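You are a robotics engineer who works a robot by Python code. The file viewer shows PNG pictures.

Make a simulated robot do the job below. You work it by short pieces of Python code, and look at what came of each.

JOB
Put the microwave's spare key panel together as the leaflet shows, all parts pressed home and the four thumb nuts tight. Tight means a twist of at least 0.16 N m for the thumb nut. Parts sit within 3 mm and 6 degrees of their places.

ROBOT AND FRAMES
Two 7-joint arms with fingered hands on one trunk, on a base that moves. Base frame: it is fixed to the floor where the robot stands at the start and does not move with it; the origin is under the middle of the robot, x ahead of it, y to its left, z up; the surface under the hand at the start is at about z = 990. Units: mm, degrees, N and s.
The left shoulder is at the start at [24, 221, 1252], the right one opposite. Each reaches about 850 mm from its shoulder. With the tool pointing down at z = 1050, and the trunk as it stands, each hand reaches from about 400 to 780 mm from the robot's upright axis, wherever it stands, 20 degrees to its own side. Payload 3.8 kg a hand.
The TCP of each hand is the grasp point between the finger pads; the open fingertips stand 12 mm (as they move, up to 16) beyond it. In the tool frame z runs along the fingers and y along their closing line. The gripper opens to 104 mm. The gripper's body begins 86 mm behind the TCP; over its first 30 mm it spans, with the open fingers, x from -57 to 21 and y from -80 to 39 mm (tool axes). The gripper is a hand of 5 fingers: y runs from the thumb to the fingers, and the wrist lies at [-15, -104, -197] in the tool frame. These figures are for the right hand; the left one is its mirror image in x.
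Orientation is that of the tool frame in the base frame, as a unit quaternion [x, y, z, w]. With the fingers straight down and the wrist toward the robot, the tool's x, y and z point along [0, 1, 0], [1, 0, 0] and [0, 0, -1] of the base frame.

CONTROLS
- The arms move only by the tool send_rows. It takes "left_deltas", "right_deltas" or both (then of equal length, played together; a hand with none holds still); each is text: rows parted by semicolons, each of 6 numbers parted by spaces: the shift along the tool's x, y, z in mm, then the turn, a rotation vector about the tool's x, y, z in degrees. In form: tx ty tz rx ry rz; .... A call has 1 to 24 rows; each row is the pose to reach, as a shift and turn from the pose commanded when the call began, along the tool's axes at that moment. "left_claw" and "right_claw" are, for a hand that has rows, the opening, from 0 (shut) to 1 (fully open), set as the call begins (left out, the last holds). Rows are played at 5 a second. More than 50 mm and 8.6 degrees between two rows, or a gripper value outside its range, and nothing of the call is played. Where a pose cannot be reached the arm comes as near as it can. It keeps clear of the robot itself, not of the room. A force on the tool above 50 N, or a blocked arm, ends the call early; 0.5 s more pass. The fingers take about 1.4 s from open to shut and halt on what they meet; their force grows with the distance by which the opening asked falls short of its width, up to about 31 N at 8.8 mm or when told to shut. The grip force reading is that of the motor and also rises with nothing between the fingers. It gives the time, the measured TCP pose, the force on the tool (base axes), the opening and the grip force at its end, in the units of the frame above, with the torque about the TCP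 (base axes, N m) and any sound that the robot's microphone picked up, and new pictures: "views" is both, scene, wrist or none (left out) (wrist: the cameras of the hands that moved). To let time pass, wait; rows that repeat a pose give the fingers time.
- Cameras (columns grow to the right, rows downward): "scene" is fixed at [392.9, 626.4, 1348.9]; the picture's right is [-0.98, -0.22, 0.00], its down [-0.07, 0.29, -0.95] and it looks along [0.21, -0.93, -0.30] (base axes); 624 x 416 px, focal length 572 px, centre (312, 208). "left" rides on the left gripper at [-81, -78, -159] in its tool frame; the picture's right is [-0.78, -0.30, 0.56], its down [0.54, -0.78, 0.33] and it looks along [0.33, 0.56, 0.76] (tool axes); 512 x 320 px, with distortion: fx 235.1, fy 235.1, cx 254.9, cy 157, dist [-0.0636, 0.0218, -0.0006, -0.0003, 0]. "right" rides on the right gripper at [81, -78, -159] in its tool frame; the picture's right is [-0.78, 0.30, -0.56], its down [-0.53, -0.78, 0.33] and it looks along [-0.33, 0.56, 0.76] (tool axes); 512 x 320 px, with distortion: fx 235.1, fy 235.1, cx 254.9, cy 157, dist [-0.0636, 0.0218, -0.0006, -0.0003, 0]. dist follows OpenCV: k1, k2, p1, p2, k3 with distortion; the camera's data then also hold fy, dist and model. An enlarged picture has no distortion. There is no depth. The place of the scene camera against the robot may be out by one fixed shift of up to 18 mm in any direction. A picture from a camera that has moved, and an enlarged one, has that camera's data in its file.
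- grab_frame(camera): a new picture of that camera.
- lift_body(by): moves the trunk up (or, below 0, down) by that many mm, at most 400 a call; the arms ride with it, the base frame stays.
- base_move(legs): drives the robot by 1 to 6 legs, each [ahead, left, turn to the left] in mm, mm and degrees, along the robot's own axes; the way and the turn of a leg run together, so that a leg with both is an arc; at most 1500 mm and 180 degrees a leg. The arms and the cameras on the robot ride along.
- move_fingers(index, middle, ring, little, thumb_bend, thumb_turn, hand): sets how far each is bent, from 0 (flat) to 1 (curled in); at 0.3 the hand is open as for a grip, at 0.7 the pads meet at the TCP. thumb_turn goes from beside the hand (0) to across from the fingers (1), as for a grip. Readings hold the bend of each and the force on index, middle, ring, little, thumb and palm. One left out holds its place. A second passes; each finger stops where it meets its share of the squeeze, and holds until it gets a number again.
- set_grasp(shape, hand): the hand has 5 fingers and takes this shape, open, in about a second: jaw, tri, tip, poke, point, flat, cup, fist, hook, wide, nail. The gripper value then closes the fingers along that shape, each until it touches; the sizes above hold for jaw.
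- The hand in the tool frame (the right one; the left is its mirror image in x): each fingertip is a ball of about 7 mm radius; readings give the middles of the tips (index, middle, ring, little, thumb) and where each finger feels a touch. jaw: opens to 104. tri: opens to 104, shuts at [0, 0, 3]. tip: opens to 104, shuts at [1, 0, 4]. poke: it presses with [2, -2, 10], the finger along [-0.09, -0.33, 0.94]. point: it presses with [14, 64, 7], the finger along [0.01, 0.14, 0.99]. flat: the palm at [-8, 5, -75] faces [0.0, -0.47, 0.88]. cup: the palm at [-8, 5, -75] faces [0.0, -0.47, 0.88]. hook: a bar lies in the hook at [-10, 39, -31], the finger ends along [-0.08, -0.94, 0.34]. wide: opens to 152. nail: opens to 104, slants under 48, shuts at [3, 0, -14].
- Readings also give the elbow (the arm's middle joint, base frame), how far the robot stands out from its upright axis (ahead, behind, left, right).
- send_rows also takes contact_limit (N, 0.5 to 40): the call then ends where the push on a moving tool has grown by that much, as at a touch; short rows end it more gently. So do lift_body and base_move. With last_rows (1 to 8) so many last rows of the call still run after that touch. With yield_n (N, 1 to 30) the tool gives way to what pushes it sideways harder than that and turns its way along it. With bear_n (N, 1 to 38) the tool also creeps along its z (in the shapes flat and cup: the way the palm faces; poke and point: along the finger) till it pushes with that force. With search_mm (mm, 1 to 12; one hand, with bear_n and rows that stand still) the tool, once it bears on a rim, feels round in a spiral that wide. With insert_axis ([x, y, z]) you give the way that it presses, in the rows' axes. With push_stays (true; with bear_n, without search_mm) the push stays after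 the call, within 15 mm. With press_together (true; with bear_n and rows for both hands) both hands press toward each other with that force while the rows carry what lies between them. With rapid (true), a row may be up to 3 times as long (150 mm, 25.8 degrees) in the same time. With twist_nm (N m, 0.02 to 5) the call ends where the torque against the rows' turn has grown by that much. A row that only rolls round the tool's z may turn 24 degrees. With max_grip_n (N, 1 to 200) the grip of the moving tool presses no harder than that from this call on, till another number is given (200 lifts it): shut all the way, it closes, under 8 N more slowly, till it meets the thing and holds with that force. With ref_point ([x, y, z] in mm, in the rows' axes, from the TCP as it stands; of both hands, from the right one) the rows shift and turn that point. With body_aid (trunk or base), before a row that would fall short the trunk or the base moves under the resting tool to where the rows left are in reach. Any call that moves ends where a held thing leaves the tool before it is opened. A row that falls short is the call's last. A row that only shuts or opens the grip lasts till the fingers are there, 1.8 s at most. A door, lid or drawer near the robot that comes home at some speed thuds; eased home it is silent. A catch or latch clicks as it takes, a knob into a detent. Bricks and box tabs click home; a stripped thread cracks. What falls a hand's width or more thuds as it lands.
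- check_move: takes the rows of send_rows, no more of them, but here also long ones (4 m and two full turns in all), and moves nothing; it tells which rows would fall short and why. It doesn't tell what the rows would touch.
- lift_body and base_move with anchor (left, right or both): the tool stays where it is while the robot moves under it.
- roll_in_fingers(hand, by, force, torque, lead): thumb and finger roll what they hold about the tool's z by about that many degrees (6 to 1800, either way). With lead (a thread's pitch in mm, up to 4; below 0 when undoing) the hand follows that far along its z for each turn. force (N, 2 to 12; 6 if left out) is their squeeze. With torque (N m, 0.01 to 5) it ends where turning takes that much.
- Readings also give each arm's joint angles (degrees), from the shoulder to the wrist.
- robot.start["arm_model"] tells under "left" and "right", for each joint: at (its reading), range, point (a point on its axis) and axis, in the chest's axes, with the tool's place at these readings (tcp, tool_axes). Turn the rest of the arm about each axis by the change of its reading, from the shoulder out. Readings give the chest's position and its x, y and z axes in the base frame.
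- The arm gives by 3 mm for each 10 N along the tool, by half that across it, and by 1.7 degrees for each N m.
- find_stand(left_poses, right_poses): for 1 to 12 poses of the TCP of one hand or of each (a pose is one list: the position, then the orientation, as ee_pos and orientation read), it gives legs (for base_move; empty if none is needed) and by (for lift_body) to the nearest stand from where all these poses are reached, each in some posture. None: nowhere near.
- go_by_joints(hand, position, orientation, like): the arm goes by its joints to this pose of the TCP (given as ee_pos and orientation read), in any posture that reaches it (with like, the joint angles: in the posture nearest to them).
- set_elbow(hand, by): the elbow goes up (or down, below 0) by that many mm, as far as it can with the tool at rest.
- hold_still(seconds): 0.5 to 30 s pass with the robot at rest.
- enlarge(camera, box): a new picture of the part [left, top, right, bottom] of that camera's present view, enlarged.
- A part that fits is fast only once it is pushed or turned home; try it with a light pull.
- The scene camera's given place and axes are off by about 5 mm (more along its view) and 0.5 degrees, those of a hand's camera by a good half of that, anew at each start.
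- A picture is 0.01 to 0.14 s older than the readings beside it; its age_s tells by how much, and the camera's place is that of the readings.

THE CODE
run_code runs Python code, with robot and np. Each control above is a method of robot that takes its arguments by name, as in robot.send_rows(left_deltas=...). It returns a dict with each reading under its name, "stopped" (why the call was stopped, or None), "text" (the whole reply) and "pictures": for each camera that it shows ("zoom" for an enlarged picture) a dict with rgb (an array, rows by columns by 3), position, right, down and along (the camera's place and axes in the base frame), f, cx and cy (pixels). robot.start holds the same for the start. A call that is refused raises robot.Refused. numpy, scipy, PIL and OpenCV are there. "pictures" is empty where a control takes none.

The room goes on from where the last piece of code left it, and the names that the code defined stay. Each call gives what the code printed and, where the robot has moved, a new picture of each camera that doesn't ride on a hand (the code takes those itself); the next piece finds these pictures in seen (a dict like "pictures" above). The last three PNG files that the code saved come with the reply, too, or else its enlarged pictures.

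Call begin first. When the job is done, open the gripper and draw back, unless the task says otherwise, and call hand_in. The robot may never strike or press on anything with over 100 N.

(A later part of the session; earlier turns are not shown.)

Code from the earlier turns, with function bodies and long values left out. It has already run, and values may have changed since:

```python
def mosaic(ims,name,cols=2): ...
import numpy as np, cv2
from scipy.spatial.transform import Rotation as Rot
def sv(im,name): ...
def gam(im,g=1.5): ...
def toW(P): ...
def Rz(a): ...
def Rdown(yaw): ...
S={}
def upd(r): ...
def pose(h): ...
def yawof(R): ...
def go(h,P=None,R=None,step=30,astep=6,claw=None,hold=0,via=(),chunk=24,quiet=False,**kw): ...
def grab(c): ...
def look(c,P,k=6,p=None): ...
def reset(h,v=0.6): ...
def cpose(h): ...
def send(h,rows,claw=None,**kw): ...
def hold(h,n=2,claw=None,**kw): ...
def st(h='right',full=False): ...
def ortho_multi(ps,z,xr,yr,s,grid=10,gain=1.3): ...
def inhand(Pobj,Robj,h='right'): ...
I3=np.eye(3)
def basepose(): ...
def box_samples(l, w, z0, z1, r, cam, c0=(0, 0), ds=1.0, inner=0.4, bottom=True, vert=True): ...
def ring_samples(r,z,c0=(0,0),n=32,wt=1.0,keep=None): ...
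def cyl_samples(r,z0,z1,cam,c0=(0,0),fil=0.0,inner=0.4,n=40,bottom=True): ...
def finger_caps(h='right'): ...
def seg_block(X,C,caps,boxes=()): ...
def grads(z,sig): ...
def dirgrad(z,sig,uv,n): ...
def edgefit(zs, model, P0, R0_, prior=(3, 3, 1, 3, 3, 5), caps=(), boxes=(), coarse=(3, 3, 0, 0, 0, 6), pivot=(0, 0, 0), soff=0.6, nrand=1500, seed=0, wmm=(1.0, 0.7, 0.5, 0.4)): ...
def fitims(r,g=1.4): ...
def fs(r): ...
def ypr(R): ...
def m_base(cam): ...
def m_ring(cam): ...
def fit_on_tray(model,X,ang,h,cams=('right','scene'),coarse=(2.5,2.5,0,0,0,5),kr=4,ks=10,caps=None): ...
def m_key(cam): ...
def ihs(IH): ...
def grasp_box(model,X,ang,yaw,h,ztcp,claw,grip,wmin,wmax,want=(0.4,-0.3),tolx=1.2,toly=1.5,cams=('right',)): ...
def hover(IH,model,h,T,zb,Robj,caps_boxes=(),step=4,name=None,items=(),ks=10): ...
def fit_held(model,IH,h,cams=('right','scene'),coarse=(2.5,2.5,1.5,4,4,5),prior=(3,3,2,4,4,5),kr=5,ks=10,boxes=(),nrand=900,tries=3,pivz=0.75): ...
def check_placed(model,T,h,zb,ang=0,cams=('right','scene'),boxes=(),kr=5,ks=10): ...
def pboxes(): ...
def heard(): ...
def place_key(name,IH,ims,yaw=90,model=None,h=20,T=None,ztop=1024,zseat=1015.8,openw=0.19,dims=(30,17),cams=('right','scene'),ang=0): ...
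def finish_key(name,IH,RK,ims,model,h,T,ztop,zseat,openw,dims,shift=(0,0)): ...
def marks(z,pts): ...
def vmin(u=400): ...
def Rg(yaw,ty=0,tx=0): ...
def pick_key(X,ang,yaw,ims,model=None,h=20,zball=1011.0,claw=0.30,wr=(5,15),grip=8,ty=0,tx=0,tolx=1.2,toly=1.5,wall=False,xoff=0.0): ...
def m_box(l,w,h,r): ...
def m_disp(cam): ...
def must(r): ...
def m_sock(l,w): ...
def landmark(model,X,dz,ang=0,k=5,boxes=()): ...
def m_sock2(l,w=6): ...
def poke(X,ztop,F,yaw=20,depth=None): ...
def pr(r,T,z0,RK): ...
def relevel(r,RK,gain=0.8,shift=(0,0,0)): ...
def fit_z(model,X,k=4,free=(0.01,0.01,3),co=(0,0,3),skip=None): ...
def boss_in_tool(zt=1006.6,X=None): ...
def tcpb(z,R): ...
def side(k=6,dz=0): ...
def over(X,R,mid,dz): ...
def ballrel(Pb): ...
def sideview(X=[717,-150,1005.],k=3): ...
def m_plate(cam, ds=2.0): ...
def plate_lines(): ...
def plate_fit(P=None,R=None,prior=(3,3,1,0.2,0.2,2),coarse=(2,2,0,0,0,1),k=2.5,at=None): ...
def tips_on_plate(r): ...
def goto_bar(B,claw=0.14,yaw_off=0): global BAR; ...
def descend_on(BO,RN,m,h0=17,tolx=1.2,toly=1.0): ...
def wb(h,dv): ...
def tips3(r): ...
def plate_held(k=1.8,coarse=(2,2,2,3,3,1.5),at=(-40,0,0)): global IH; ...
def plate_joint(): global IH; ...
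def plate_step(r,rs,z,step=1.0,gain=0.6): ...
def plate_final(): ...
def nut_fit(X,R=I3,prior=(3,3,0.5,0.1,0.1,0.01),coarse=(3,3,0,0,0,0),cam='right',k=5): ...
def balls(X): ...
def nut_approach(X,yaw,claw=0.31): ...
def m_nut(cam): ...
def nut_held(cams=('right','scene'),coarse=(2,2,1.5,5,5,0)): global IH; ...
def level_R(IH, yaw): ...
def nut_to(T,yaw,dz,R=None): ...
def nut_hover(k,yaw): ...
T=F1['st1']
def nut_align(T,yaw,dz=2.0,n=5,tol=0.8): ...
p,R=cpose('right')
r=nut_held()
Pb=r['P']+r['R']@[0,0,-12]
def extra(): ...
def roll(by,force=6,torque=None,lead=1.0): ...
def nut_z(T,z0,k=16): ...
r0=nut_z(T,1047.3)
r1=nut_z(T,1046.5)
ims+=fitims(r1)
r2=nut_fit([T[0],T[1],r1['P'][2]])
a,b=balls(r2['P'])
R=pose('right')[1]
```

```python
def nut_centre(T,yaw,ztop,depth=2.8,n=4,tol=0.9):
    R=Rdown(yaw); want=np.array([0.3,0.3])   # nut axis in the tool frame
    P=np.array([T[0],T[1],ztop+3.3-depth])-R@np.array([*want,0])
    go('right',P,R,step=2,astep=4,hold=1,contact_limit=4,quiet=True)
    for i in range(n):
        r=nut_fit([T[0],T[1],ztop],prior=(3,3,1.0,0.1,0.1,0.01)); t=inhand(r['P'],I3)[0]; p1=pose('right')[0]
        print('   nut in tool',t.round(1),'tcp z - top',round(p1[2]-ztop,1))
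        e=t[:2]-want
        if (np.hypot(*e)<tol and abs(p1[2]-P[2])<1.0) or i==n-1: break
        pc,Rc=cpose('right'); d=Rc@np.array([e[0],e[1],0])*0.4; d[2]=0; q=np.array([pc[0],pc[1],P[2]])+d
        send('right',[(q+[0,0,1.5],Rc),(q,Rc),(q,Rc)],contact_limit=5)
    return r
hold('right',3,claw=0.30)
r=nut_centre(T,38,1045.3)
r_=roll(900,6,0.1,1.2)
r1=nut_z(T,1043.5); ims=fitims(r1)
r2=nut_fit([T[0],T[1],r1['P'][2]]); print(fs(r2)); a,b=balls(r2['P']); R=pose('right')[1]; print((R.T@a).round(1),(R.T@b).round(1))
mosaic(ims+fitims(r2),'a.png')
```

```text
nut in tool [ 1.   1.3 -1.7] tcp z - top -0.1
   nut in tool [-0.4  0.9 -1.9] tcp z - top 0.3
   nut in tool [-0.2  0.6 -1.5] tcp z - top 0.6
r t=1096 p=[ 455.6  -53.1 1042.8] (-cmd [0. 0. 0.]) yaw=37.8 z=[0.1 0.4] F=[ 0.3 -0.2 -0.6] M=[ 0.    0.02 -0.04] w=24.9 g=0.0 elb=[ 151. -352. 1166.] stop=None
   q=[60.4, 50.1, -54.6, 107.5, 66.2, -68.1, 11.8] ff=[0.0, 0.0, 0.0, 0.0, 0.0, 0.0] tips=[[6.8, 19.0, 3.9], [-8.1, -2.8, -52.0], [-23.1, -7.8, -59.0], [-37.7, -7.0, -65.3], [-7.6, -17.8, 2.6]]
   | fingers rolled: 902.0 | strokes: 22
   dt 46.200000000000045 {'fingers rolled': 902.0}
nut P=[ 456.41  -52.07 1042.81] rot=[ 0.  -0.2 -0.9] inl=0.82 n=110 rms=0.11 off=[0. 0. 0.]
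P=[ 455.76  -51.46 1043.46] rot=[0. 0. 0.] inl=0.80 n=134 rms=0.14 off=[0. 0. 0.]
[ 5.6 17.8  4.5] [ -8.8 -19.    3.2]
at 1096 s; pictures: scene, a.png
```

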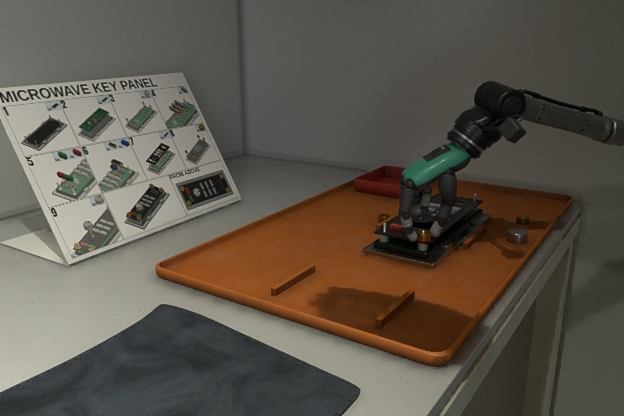

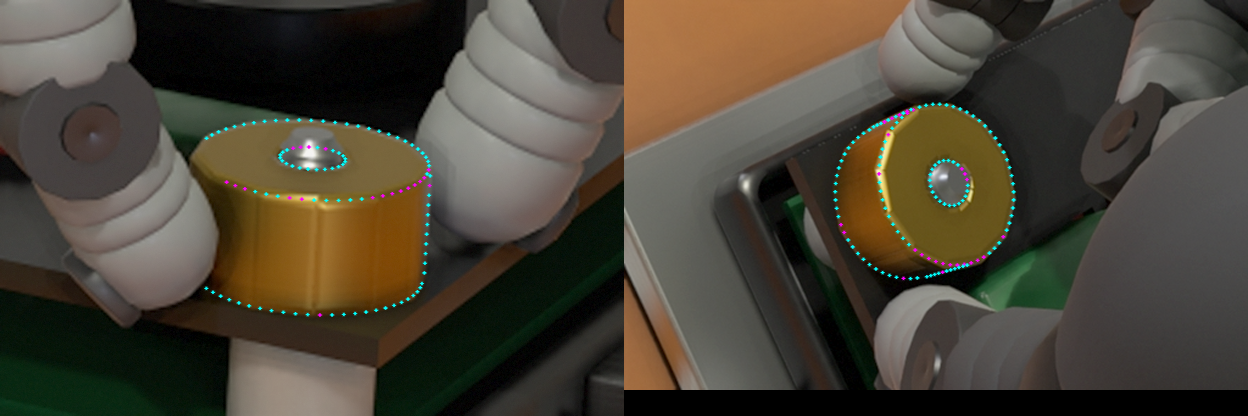

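```python
p,R=cpose('right'); go('right',[T[0],T[1],1043.6],Rdown(38),step=1,hold=2,contact_limit=4)
r_=roll(360,6,0.1,0.3)
r1=nut_z(T,1042.8); ims=fitims(r1)
r2=nut_fit([T[0],T[1],r1['P'][2]]); print(fs(r2)); a,b=balls(r2['P']); R=pose('right')[1]; print((R.T@a).round(1),(R.T@b).round(1))
mosaic(ims+fitims(r2),'a.png')
```

```text
r t=1097 p=[ 457.4  -51.3 1044. ] (-cmd [0.8 0.8 0.4]) yaw=38.2 z=[ 0.  -0.3] F=[-0.4 -0.1  2.9] M=[ 0.05 -0.13 -0.03] w=26.9 g=0.1 elb=[ 153. -348. 1165.] stop=None
r t=1120 p=[ 457.8  -47.1 1043.1] (-cmd [0. 0. 0.]) yaw=4.2 z=[0.2 0.1] F=[-0.5  2.2  0.4] M=[-0.05 -0.02 -0.02] w=16.6 g=8.7 elb=[ 168. -322. 1136.] stop=None
   q=[56.5, 41.8, -51.9, 112.6, 40.1, -86.7, 49.6] ff=[5.0, 0.0, 0.1, 0.1, 5.7, 0.0] tips=[[0.7, 11.1, 2.8], [-7.9, -4.3, -49.8], [-24.7, -5.9, -58.2], [-36.5, -8.0, -64.9], [0.9, -13.4, 2.5]]
   | fingers rolled: 360.0 | strokes: 7
   dt 23.200000000000045 {'fingers rolled': 360.0}
nut P=[ 456.57  -52.1  1042.8 ] rot=[ 0.  -0.2 -0.6] inl=0.82 n=67 rms=0.09 off=[0. 0. 0.]
P=[ 456.31  -51.09 1042.97] rot=[-0. -0.  0.] inl=0.85 n=60 rms=0.12 off=[0. 0. 0.]
[ 4.6 12.9  2.7] [  4.8 -11.6   2.4]
at 1120 s; pictures: scene, a.png
```

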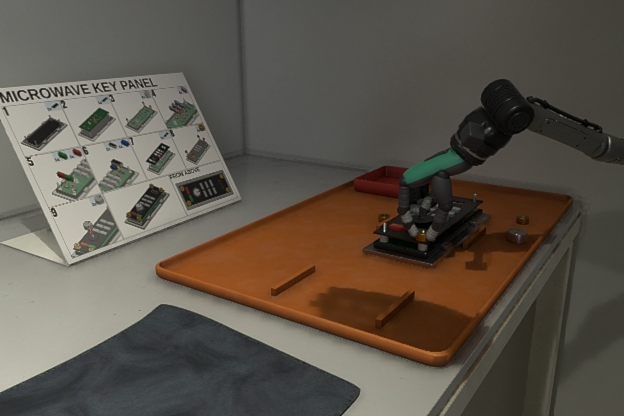

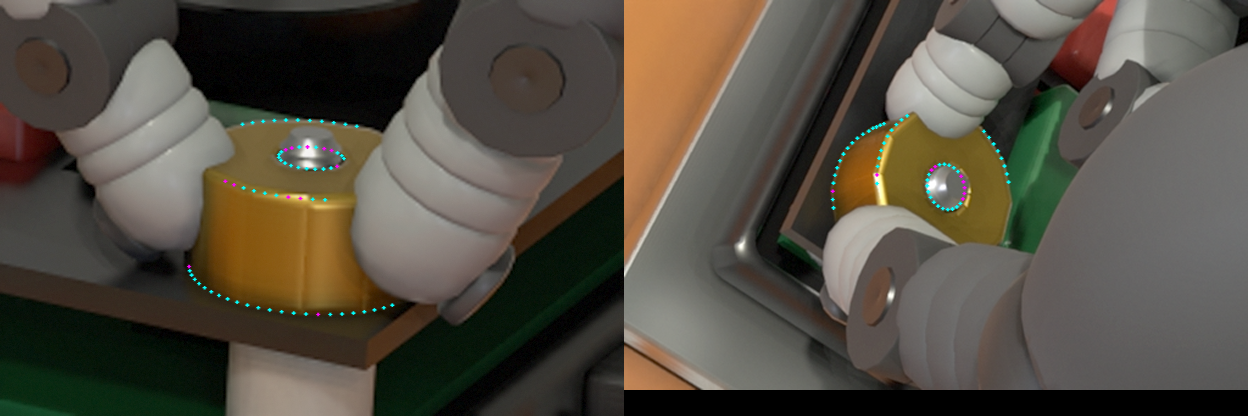

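```python
print(r_['text']); print({k:v for k,v in r_.items() if not k.startswith(('left','right')) and k not in ('text','pictures')})
```

```text
time_s: 1120.2
left_ee_pos: [488.6, 171.1, 1500.9]
left_orientation: [0.743, 0.519, 0.241, 0.347]
left_contact_force: [0.5, 0.4, 0.3]
left_mean force: [-0.16, -0.21, 0.05]
left_moment: [0.07, 0.0, -0.02]
left_gripper_width: 103.9
left_gripper_force: 0.1
left_shape: jaw
left_bend: [0.3, 0.3, 0.3, 0.3, 0.3, 0.97]
left_finger forces: [0.1, 0.0, 0.0, 0.0, 0.0, 0.1]
left_fingertips: [[-7.0, 57.9, 3.0], [10.4, 59.1, 3.5], [27.5, 59.6, -0.4], [42.5, 57.0, -19.2], [0.1, -59.3, 1.8]]
left_joint angles: [113.1, 68.7, -53.4, 120.3, 58.2, -77.6, 47.9]
left_elbow: [272.2, 496.6, 1319.7]
right_ee_pos: [411.6, -205.9, 1043.1]
right_orientation: [0.801, 0.598, 0.002, 0.001]
right_contact_force: [0.3, 2.2, 0.4]
right_mean force: [0.08, 1.27, 3.8]
right_moment: [-0.05, 0.0, -0.02]
right_gripper_width: 16.6
right_gripper_force: 8.7
right_shape: tip
right_bend: [0.68, 0.95, 0.97, 0.99, 0.64, 1.0]
right_finger forces: [5.0, 0.0, 0.1, 0.1, 5.7, 0.0]
right_fingertips: [[0.7, 11.1, 2.8], [-7.9, -4.3, -49.8], [-24.7, -5.9, -58.2], [-36.5, -8.0, -64.9], [0.9, -13.4, 2.5]]
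right_touch: [[0.8, 10.8, 2.5], -, -, -, [0.1, -10.8, 2.2]]
right_joint angles: [56.5, 41.8, -51.9, 112.6, 40.1, -86.7, 49.6]
right_elbow: [43.5, -360.6, 1135.5]
trunk travel left (down, up): [-332.0, 125.0]
robot x, y, heading: [-21.4, 90.9, -20.5]
stands out: [556.0, 367.0, 560.0, 474.0]
chest position: [-41.4, 98.0, 1260.4]
chest axes: [[0.9351, -0.3519, -0.0423], [0.3522, 0.9359, -0.0004], [0.0398, -0.0145, 0.9991]]
fingers rolled: 360.0
strokes: 7
{'stopped': None, 'time_s': 1120.2, 'trunk travel left (down, up)': [-332.0, 125.0], 'robot x, y, heading': [-21.4, 90.9, -20.5], 'stands out': [556.0, 367.0, 560.0, 474.0], 'chest position': [-41.4, 98.0, 1260.4], 'chest axes': [[0.9351, -0.3519, -0.0423], [0.3522, 0.9359, -0.0004], [0.0398, -0.0145, 0.9991]], 'fingers rolled': 360.0, 'strokes': 7}
at 1120 s; pictures: none, as the robot has not moved
```

```python
hold('right',3,claw=0.30)
p,R=cpose('right'); go('right',[T[0],T[1],1047],None,step=2,hold=0,quiet=True)
r=nut_centre(T,50,1042.8,depth=1.5)
S['right_touch']=[None]*5
hold('right',3,claw=0.26)
p,R=cpose('right'); go('right',p+[0,0,-6],None,step=0.6,contact_limit=2.5); print(S['right_touch'])
r2=nut_fit([T[0],T[1],1043]); a,b=balls(r2['P']); R=pose('right')[1]; print((R.T@a).round(1),(R.T@b).round(1))
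hold('right',8,claw=0.0,max_grip_n=25); st('right',True); print(S['right_touch'])
r2=nut_fit([T[0],T[1],1043]); a,b=balls(r2['P']); R=pose('right')[1]; print((R.T@a).round(1),(R.T@b).round(1))
r1=nut_z(T,1042.8); mosaic(fitims(r1)+fitims(r2),'a.png')
```

```text
nut in tool [2.2 2.1 0.5] tcp z - top 2.8
   nut in tool [0.6 0.1 0.5] tcp z - top 1.9
r t=1129 p=[ 455.5  -53.2 1044.5] (-cmd [-1.1 -1.5  0. ]) yaw=49.9 z=[0.  0.1] F=[-0.1  0.1  0.7] M=[-0.02  0.02  0.02] w=25.2 g=0.1 elb=[ 154. -340. 1149.] stop=stopped in row 4 (right hand): the force on the tool changed by as much as was asked; the commanded pose now lies on the row's line, as far along as the tool got
   | stopped in row 4 (right hand): the force on the tool changed by as much as was asked; the commanded pose now lies on the row's line, as far along as the tool got
[None, None, None, None, None]
[ 1.4 19.1  3.5] [ -1.  -23.8   2.4]
r t=1132 p=[ 455.2  -51.3 1042.5] (-cmd [-1.4  0.5 -2. ]) yaw=50.0 z=[0.  0.2] F=[-3.4  1.3  9.2] M=[ 0.06 -0.05 -0.1 ] w=6.7 g=25.0 elb=[ 154. -341. 1142.] stop=None
   q=[55.8, 46.2, -46.8, 103.1, 72.3, -71.8, -6.1] ff=[0.0, 0.0, 0.0, 0.0, 0.6, 0.1] tips=[[1.7, 12.1, 4.2], [-7.5, -1.7, -59.1], [-24.7, -4.2, -65.6], [-36.1, -5.8, -71.7], [-8.9, -11.3, 2.1]]
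[None, None, None, None, [-13.4, -11.8, 8.9]]
[ 2.6 12.6  4.9] [ -8.  -10.8   2.8]
nut P=[ 456.58  -52.15 1042.69] rot=[-0.   0.4 -0.2] inl=0.84 n=80 rms=0.12 off=[0. 0. 0.]
at 1132 s; pictures: scene, a.png
```

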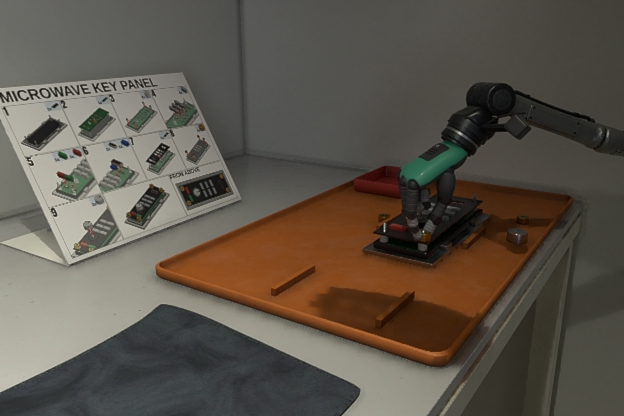

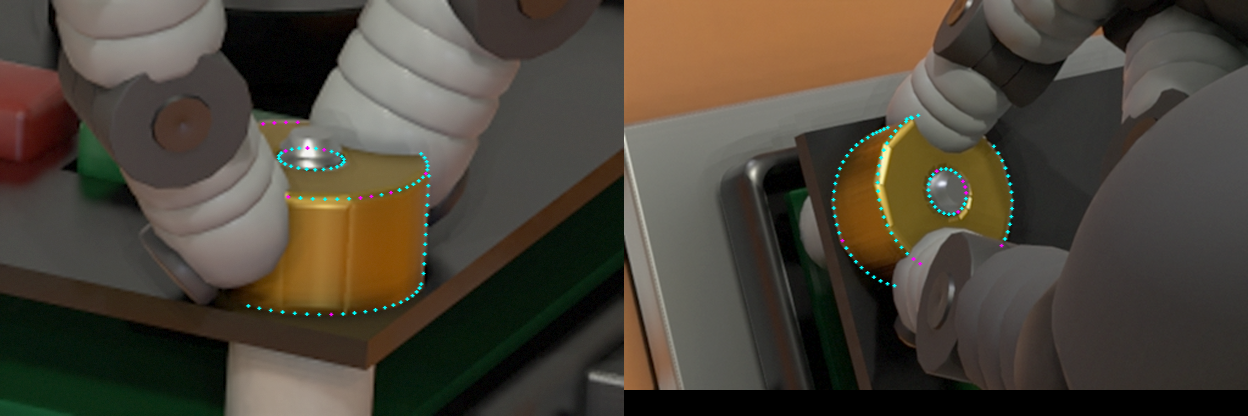

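```python
hold('right',3,claw=0.32,max_grip_n=10); reset('right')
p,R=cpose('right'); go('right',[T[0],T[1],1066],Rdown(45),step=5,hold=1)
r1=nut_z(T,1042.8)
upd(robot.set_grasp(shape='tri',hand='right')); reset('right')
for c in [0.18,0.3]:
    hold('right',5,claw=c,max_grip_n=10); print(c,S['right_gripper_width'],S['right_fingertips'],S['right_bend'])
r2=nut_fit([T[0],T[1],1043],k=6)
mosaic(fitims(r1)+fitims(r2)+[sideview([T[0],T[1],1055],7)],'a.png')
```

```text
r t=1135 p=[ 458.2  -50.2 1066.9] (-cmd [0.8 1.  0.4]) yaw=45.4 z=[-0.1  0.1] F=[-0.2 -0.2  0.6] M=[-0.03  0.02 -0.02] w=33.9 g=0.0 elb=[ 160. -337. 1154.] stop=None
nut P=[ 456.55  -52.08 1042.86] rot=[ 0.  -0.2 -0.8] inl=0.82 n=136 rms=0.10 off=[0. 0. 0.]
0.18 17.6 [[9.4, 16.5, 3.6], [-9.4, 16.0, 4.6], [-25.2, -6.8, -55.0], [-37.3, -8.0, -62.5], [1.0, -17.5, 2.9]] [0.63, 0.63, 0.95, 0.96, 0.64, 1.0]
0.3 29.3 [[8.8, 22.4, 3.9], [-8.9, 22.1, 3.8], [-25.2, -6.8, -55.0], [-37.3, -8.0, -62.5], [0.4, -23.2, 2.7]] [0.58, 0.58, 0.95, 0.96, 0.59, 1.0]
at 1140 s; pictures: scene, a.png
```

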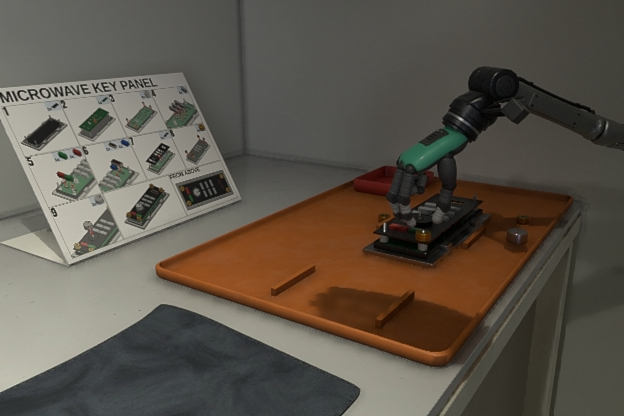

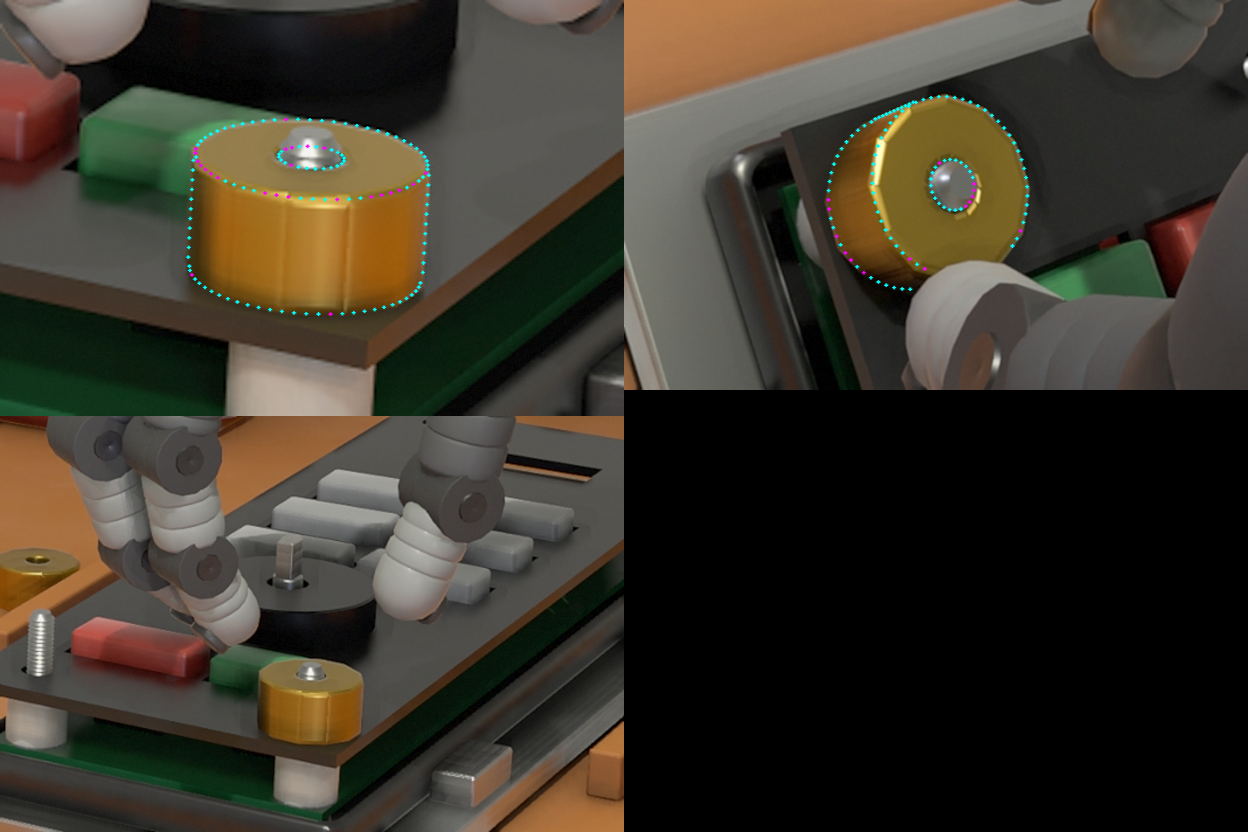

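```python
def m_nut12(cam,R12=11.35):
    out=[]
    for i in range(12):
        a0,a1=np.radians([30*i,30*i+30]); A=np.array([R12*np.cos(a0),R12*np.sin(a0)]); B=np.array([R12*np.cos(a1),R12*np.sin(a1)]); d=(B-A)/np.linalg.norm(B-A); n=np.array([d[1],-d[0]])
        vis=(cam[:2]-(A+B)/2)@n>0
        for t in np.linspace(0.1,0.9,7):
            X=A+t*(B-A)
            if vis: out.append([*X,-11.8,*d,0,1.0])
            else: out.append([*(X-0.2*n),-0.2,*d,0,1.0])
    return np.array(out)
def nut_angle(T,ztop=1042.9,show=None):
    r=nut_fit([T[0],T[1],ztop],prior=(3,3,1,0.1,0.1,0.01),k=7); z=r['cor'][0][0]; caps=finger_caps(); best=[]
    for a in (0,7.5,15,22.5):
        q=edgefit([z],m_nut12,r['P'],Rz(a),prior=(0.5,0.5,0.5,0.1,0.1,10),coarse=None,caps=caps,wmm=(0.7,0.5,0.4,0.3)); best.append((q['rms']/max(q['inl'],0.1)**2,ypr(q['R'])[0]%30,q))
    best.sort(key=lambda t:t[0]); print('  angle',[(round(b[0],3),round(b[1],1)) for b in best])
    if show is not None: show+=fitims(best[0][2])
    return best[0][1]
upd(robot.set_grasp(shape='tip',hand='right')); reset('right'); hold('right',3,claw=0.30)
ims=[]; nut_angle(T,show=ims)
go('right',[T[0],T[1],1050],Rdown(48),step=5,quiet=True)
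r=nut_centre(T,48,1042.8,depth=2.3); nut_angle(T,show=ims)
r_=roll(540,10,0.2,0.05)
nut_angle(T,show=ims); r1=nut_z(T,1042.8)
mosaic(ims+fitims(r1),'a.png')
```

```text
angle [(np.float64(0.1), np.float64(12.3)), (np.float64(0.106), np.float64(10.3)), (np.float64(0.118), np.float64(4.9)), (np.float64(0.147), np.float64(20.3))]
   nut in tool [ 2.1 -1.4 -1.3] tcp z - top -0.3
   nut in tool [0.3 0.3 0.3] tcp z - top 1.4
  angle [(np.float64(0.075), np.float64(11.7)), (np.float64(0.106), np.float64(12.5)), (np.float64(0.118), np.float64(16.9)), (np.float64(0.125), np.float64(5.5))]
r t=1172 p=[ 450.1  -51.  1042.6] (-cmd [0. 0. 0.]) yaw=48.2 z=[-0.3  0.1] F=[-0.6 -0.1 -0.4] M=[-0.01 -0.01 -0.02] w=27.1 g=0.3 elb=[ 153. -342. 1146.] stop=it turns too hard, or the strokes slip, at about 0.17 N m
   q=[55.0, 46.6, -46.6, 105.1, 70.7, -72.1, -2.8] ff=[0.0, 0.0, 0.1, 0.1, 0.0, 0.1] tips=[[0.2, 21.2, 3.8], [-9.2, -3.1, -46.8], [-25.2, -6.8, -55.0], [-37.0, -8.4, -60.9], [-0.6, -22.0, 3.6]]
   | fingers rolled: 438.0 | strokes: 9 | stopped: it turns too hard, or the strokes slip, at about 0.17 N m
   dt 26.59999999999991 {'fingers rolled': 438.0}
  angle [(np.float64(0.202), np.float64(16.7)), (np.float64(0.205), np.float64(14.1)), (np.float64(0.241), np.float64(2.8)), (np.float64(0.257), np.float64(5.1))]
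nut P=[ 457.94  -52.14 1045.84] rot=[0.  0.3 0.1] inl=0.30 n=99 rms=0.13 off=[0. 0. 0.]
at 1173 s; pictures: scene, a.png
```

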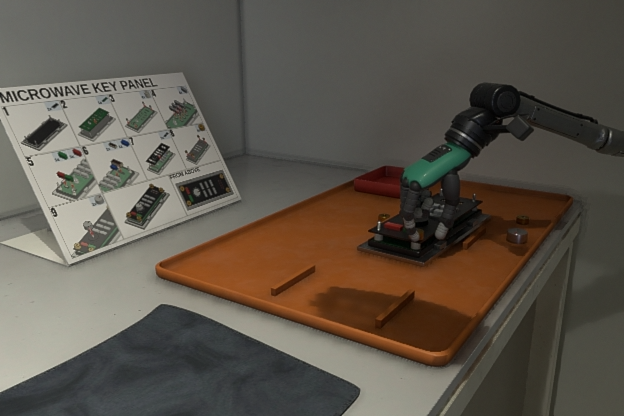

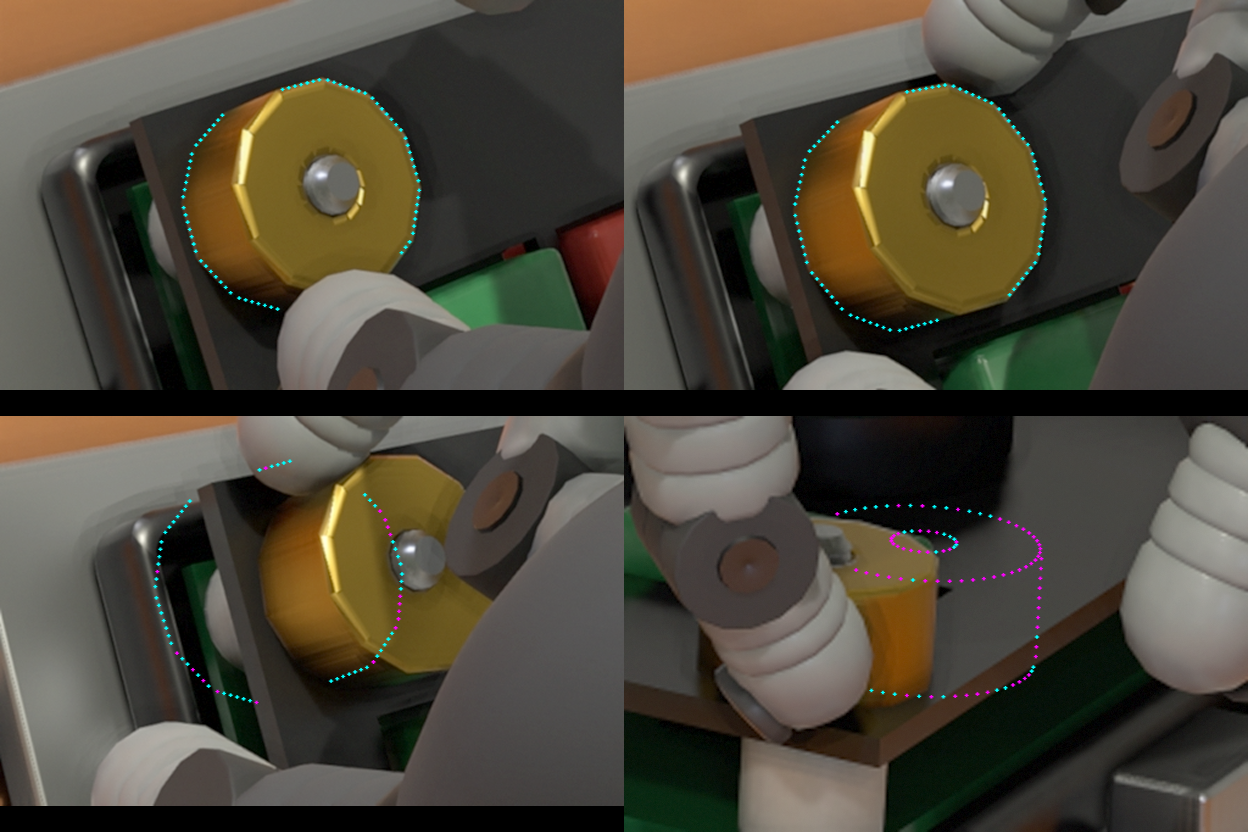

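```python
hold('right',2,claw=0.4)
p,R=cpose('right'); go('right',[p[0],p[1],1070],None,step=6,contact_limit=5)
go('right',[470,-140,1150],Rdown(30),step=25,hold=2,quiet=True)
zr=grab('right'); zs=grab('scene')
sv(gam(ortho_multi([zr],1031.4,(380,640),(-340,20),3,grid=20),1.3),'b.png')
mosaic([sideview([490,-170,1020],3.5),cv2.resize(gam(zr['rgb'],1.3),(624,390))],'a.png')
```

```text
r t=1175 p=[ 449.3  -49.6 1070.3] (-cmd [-0.5  1.   0.2]) yaw=48.2 z=[-0.3  0.1] F=[-0.7  0.7 -0.6] M=[ 0.03  0.04 -0.02] w=40.3 g=0.0 elb=[ 159. -339. 1154.] stop=None
at 1177 s; pictures: scene, b.png, a.png
```

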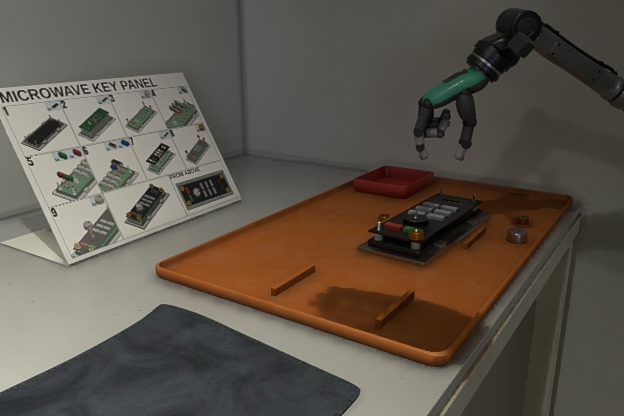

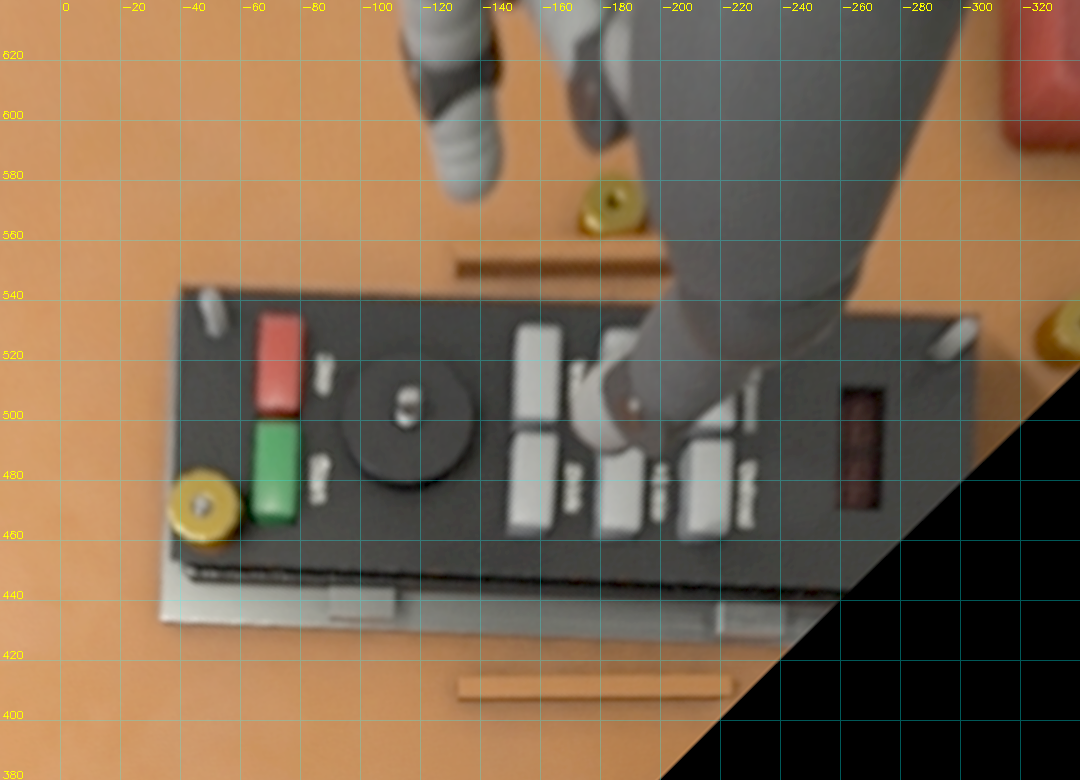

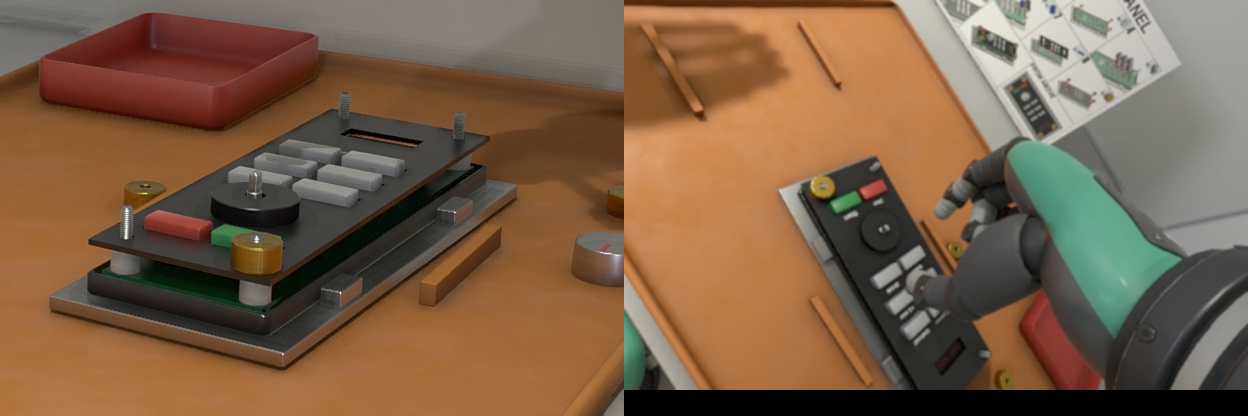

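```python
def m_plate2(cam):
    s=m_plate(cam); keep=(np.abs(s[:,0])>131.5)|(np.abs(s[:,1])>45)
    return np.vstack([s[keep],cyl_samples(21,0,9.2,cam,c0=(-55.7,0),fil=0.6,inner=0.5,n=60)])
ASM=dict(P=np.array([494,-171.5,1031.2]),R=Rz(-92.3))
def locate_asm(coarse=(4,4,0,0,0,2),wrist=True,show=None):
    P,R=ASM['P'],ASM['R']; caps=finger_caps(); grab('scene'); z3=look('scene',P,4.3)
    rs=edgefit([z3],m_plate2,P,R,prior=(5,5,0.05,0.02,0.02,3),coarse=coarse,caps=caps,nrand=800); print('scene',fs(rs))
    r=rs
    if wrist:
        grab('right'); z1=look('right',P,1.6)
        rw=edgefit([z1],m_plate2,rs['P'],rs['R'],prior=(3,3,1,0.2,0.2,1),coarse=(2,2,0,0,0,0.5),caps=caps,nrand=300); print('wrist',fs(rw))
        if show is not None: show+=fitims(rw)
    if show is not None: show+=fitims(rs)
    ASM['P']=np.array([r['P'][0],r['P'][1],1031.2]); ASM['R']=Rz(ypr(r['R'])[0]); ASM['yaw']=Rot.from_matrix(r['R']).as_euler('ZYX',degrees=True)[0]; ASM['R']=Rz(ASM['yaw'])
    return r
def stud(i):
    x,y=[(-120.85,-33),(-120.85,33),(120.85,-33),(120.85,33)][i-1]
    X=ASM['P']+ASM['R']@[x,y,0]; X[2]=1045.2; return X
ims=[]; locate_asm(show=ims); print([stud(i).round(1) for i in (1,2,3,4)])
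T=stud(1); go('right',[T[0],T[1],1075],Rdown(46),step=20,hold=2,quiet=True)
a=nut_angle(T,show=ims); r1=nut_z(T,1042.8); print(a-(ASM['yaw']+90))
mosaic(ims+fitims(r1),'a.png')
```

```text
scene P=[ 495.8  -171.9  1031.22] rot=[-92.1  -0.    0. ] inl=0.95 n=459 rms=0.08 off=[0. 0. 0.]
wrist P=[ 494.16 -171.43 1031.37] rot=[-92.2  -0.1  -0.1] inl=0.99 n=358 rms=0.09 off=[0. 0. 0.]
[array([ 467.3,  -49.9, 1045.2]), array([ 533.2,  -52.3, 1045.2]), array([ 458.4, -291.5, 1045.2]), array([ 524.3, -293.9, 1045.2])]
  angle [(np.float64(0.114), np.float64(2.3)), (np.float64(0.119), np.float64(5.1)), (np.float64(0.132), np.float64(27.3)), (np.float64(0.148), np.float64(11.0))]
nut P=[ 467.51  -49.83 1043.26] rot=[-0.   0.1 -0.7] inl=0.85 n=136 rms=0.11 off=[0. 0. 0.]
4.401753503398612
at 1179 s; pictures: scene, a.png
```

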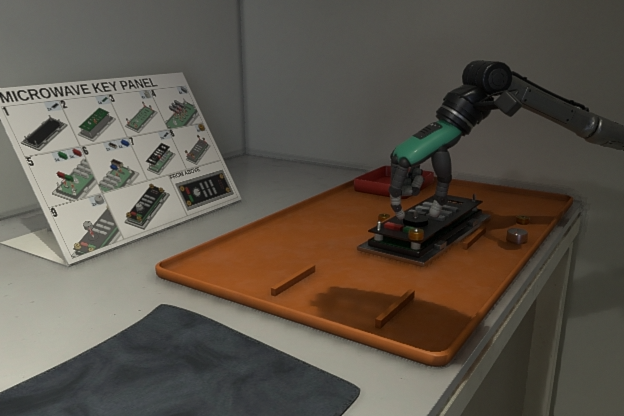

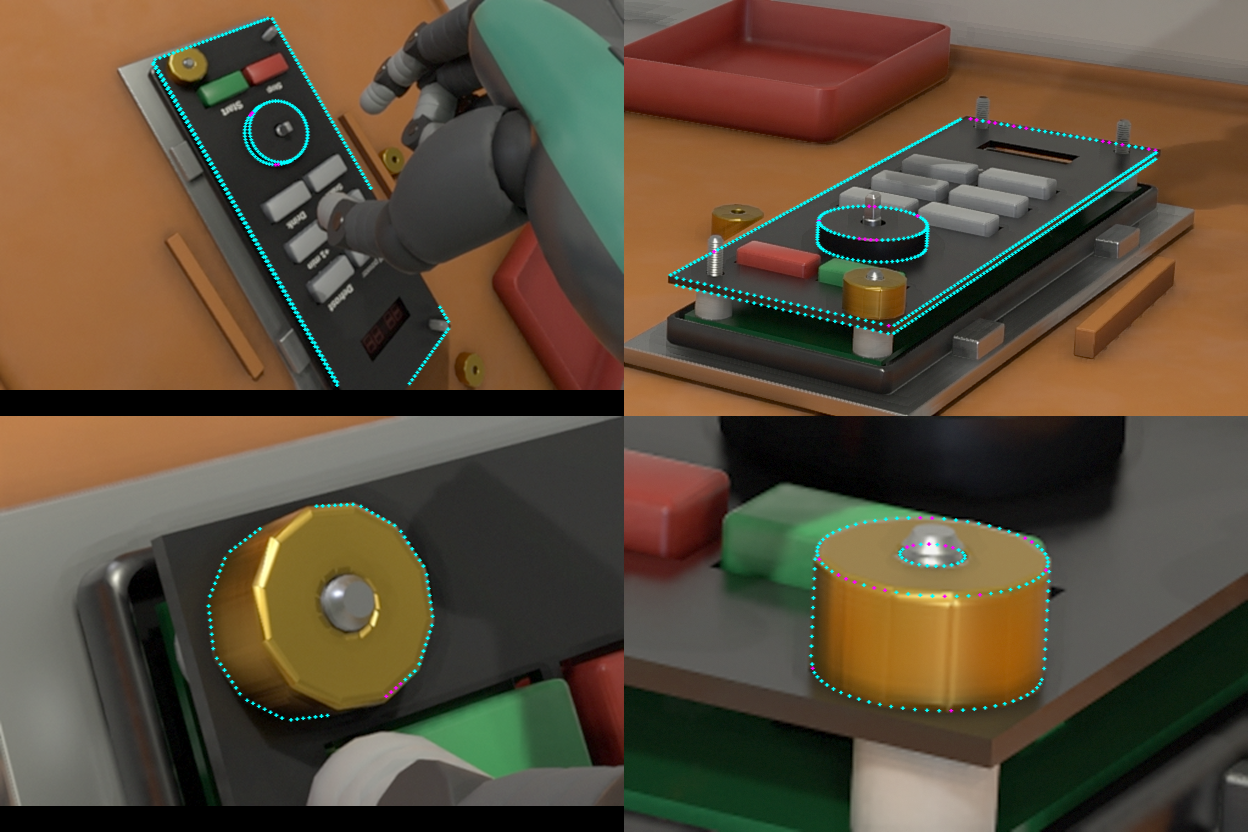

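```python
upd(robot.set_grasp(shape='tri',hand='right')); reset('right'); hold('right',3,claw=0.27,max_grip_n=12)
def nut_centre(T,R,ztop,depth=2.8,n=4,tol=0.9,want=(0.3,0.3)):
    if np.isscalar(R): R=Rdown(R)
    want=np.array(want)   # nut axis in the tool frame
    P=np.array([T[0],T[1],ztop+3.3-depth])-R@np.array([*want,0])
    go('right',P,R,step=2,astep=4,hold=1,contact_limit=4,quiet=True)
    for i in range(n):
        r=nut_fit([T[0],T[1],ztop],prior=(3,3,1.0,0.1,0.1,0.01)); t=inhand(r['P'],I3)[0]; p1=pose('right')[0]
        print('   nut in tool',t.round(1),'tcp z - top',round(p1[2]-ztop,1),'inl %.2f'%r['inl'])
        e=t[:2]-want
        if (np.hypot(*e)<tol) or i==n-1: break
        pc,Rc=cpose('right'); d=Rc@np.array([e[0],e[1],0])*0.4; d[2]=0; q=np.array([pc[0],pc[1],P[2]])+d
        send('right',[(q+[0,0,1.5],Rc),(q,Rc),(q,Rc)],contact_limit=5)
    return r
def Mz(n=6):
    o=[];f=[]
    for i in range(n):
        upd(robot.hold_still(seconds=0.5)); o.append(toW(S['right_moment'])); f.append(toW(S['right_mean force']))
    return np.mean(o,0),np.mean(f,0)
R=Rg(50,0,3)
go('right',[T[0],T[1],1053],R,step=6,quiet=True)
r=nut_centre(T,R,1043,depth=0.0,want=(0.3,1.2)); print('bias',Mz())
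S['right_touch']=[None]*5
p,R=cpose('right'); go('right',p+[0,0,-6],None,step=0.6,contact_limit=2.5); print(S['right_touch'])
def show_grip():
    r2=nut_fit([T[0],T[1],1043]); p1,R1=pose('right'); tips=np.array(S['right_fingertips'])
    print('nut',r2['P'].round(1),'tips rel nut',[(R1.T@(p1+R1@tips[i]-r2['P'])).round(1).tolist() for i in (0,1,4)]); return r2
show_grip()
hold('right',8,claw=0.0,max_grip_n=12); st('right',True); print(S['right_touch'])
r2=show_grip(); r1=nut_z(T,1043); mosaic(fitims(r1)+fitims(r2),'a.png')
```

```text
nut in tool [-1.9 -0.2  2. ] tcp z - top 3.1 inl 0.92
   nut in tool [-1.8  0.5  2.4] tcp z - top 3.5 inl 0.90
   nut in tool [-0.3  1.4  2. ] tcp z - top 3.7 inl 0.94
bias (array([ 0.01,  0.  , -0.  ]), array([ 0.09, -0.05,  0.09]))
r t=1191 p=[ 466.8  -53.1 1043.4] (-cmd [ 0.  -0.9  0. ]) yaw=50.3 z=[-1.7 -2.3] F=[1.2 0.1 1.8] M=[ 0.04 -0.03  0.01] w=29.8 g=0.1 elb=[ 172. -321. 1145.] stop=stopped in row 8 (right hand): the force on the tool changed by as much as was asked; the commanded pose now lies on the row's line, as far along as the tool got
   | stopped in row 8 (right hand): the force on the tool changed by as much as was asked; the commanded pose now lies on the row's line, as far along as the tool got
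[None, [-9.9, 19.8, 12.1], None, None, None]
nut [ 466.1  -51.3 1043.5] tips rel nut [[7.4, 19.8, 3.9], [-11.0, 18.9, 4.3], [-1.5, -22.5, 3.1]]
r t=1194 p=[ 466.6  -53.  1044. ] (-cmd [-0.1 -0.6  0.3]) yaw=50.0 z=[-1.4 -2.2] F=[ 0.2 -1.2  1.1] M=[ 0.07 -0.09 -0.02] w=6.9 g=12.1 elb=[ 168. -326. 1147.] stop=None
   q=[57.7, 42.7, -46.8, 98.9, 71.0, -76.0, -7.4] ff=[5.7, 7.8, 0.1, 0.1, 13.0, 0.0] tips=[[10.3, 11.9, 3.8], [-8.9, 15.8, 3.7], [-25.0, -7.3, -63.4], [-36.6, -6.7, -67.6], [-0.2, -9.2, 3.1]]
[[7.9, 11.0, 5.7], [-5.1, 14.0, 11.0], None, None, [0.3, -8.0, 3.0]]
nut [ 467.9  -51.1 1043.2] tips rel nut [[10.0, 9.6, 3.1], [-9.2, 13.5, 3.0], [-0.5, -11.5, 2.4]]
nut P=[ 467.43  -49.9  1043.3 ] rot=[-0.   0.1 -0.1] inl=0.78 n=45 rms=0.11 off=[0. 0. 0.]
at 1194 s; pictures: scene, a.png
```

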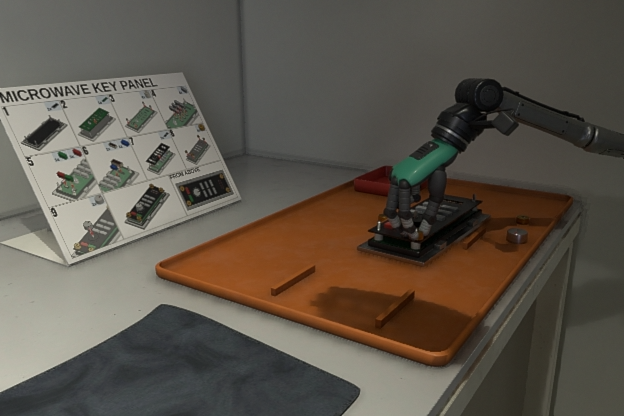

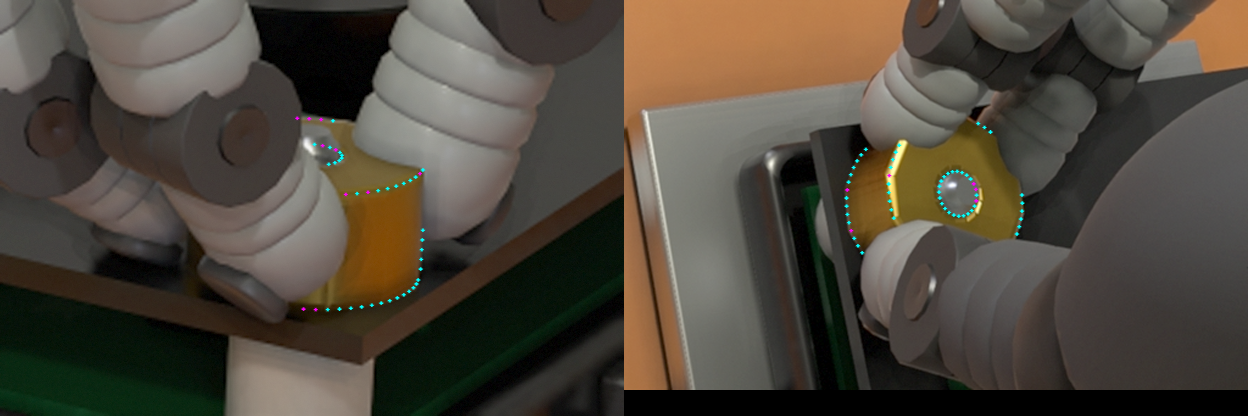

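```python
def twist_rows(axis_xy,deg,n,dz=0):
    p,R=cpose('right'); c=np.array([axis_xy[0],axis_xy[1],0.]); rows=[]
    for i in range(1,n+1):
        Q=Rz(-deg*i/n); rows.append((c+Q@(p-c)+[0,0,dz*i/n],Q@R))
    return rows
def log():
    p,R=pose('right'); print('t=%.1f yaw=%.1f M=%s F=%s g=%.1f ff=%s tips=%s touch=%s %s %s'%(S['time_s'],yawof(R),toW(S['right_moment']).round(2),toW(S['right_contact_force']).round(1),S['right_gripper_force'],[S['right_finger forces'][i] for i in (0,1,4)],[S['right_fingertips'][i] for i in (0,1,4)],[S['right_touch'][i] for i in (0,1,4)],S['stopped'] or '',heard()))
reset('right'); p,R=cpose('right'); AX=(p+R@[0.2,2.0,0])[:2]
for i in range(5):
    send('right',twist_rows(AX,6,2,dz=0.6 if i==0 else 0),twist_nm=0.22); log()
    if S['stopped'] or np.linalg.norm(toW(S['right_contact_force'])[:2])>5 or toW(S['right_moment'])[2]>0.22: break
r2=show_grip(); r1=nut_z(T,1043); mosaic(fitims(r1)+fitims(r2),'a.png')
```

```text
t=1194.6 yaw=44.5 M=[ 0.06 -0.07  0.04] F=[-4.2 -0.5  1.8] g=12.1 ff=[5.7, 7.9, 13.9] tips=[[10.2, 11.2, 4.6], [-8.1, 15.5, 3.6], [-1.6, -9.7, 2.5]] touch=[[6.8, 11.9, 7.5], [-4.3, 15.3, 10.7], [-1.8, -8.2, 3.1]]  []
t=1195.4 yaw=38.3 M=[ 0.12 -0.08  0.09] F=[-3.7 -0.   1.5] g=12.3 ff=[6.7, 7.4, 14.2] tips=[[10.2, 11.2, 4.6], [-8.1, 15.5, 3.6], [-3.5, -8.8, 3.2]] touch=[[6.8, 11.0, 9.1], [-4.3, 15.4, 10.6], [-3.5, -7.6, 2.9]]  []
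t=1196.1 yaw=32.5 M=[ 0.11 -0.02  0.12] F=[-3.6  0.   0.6] g=11.9 ff=[7.5, 7.0, 13.2] tips=[[9.3, 10.4, 2.4], [-9.0, 16.8, 4.0], [-4.2, -9.1, 3.0]] touch=[[6.0, 10.2, 9.8], [-4.8, 15.0, 11.2], [-3.3, -8.1, 2.9]]  []
t=1196.7 yaw=26.7 M=[ 0.05 -0.09  0.08] F=[-4.3  2.9  0.9] g=12.1 ff=[7.2, 6.9, 11.4] tips=[[9.3, 10.4, 2.4], [-9.0, 16.8, 4.0], [-2.6, -10.2, 3.9]] touch=[[5.7, 10.8, 10.1], [-3.6, 14.5, 10.3], [-2.3, -7.7, 3.1]]  []
nut [ 467.8  -50.2 1043.2] tips rel nut [[11.3, 8.0, 2.0], [-7.0, 14.4, 3.6], [-0.6, -12.6, 3.5]]
nut P=[ 467.3   -49.86 1043.39] rot=[ 0.  -0.1 -0.5] inl=0.81 n=54 rms=0.11 off=[0. 0. 0.]
at 1197 s; pictures: scene, a.png
```

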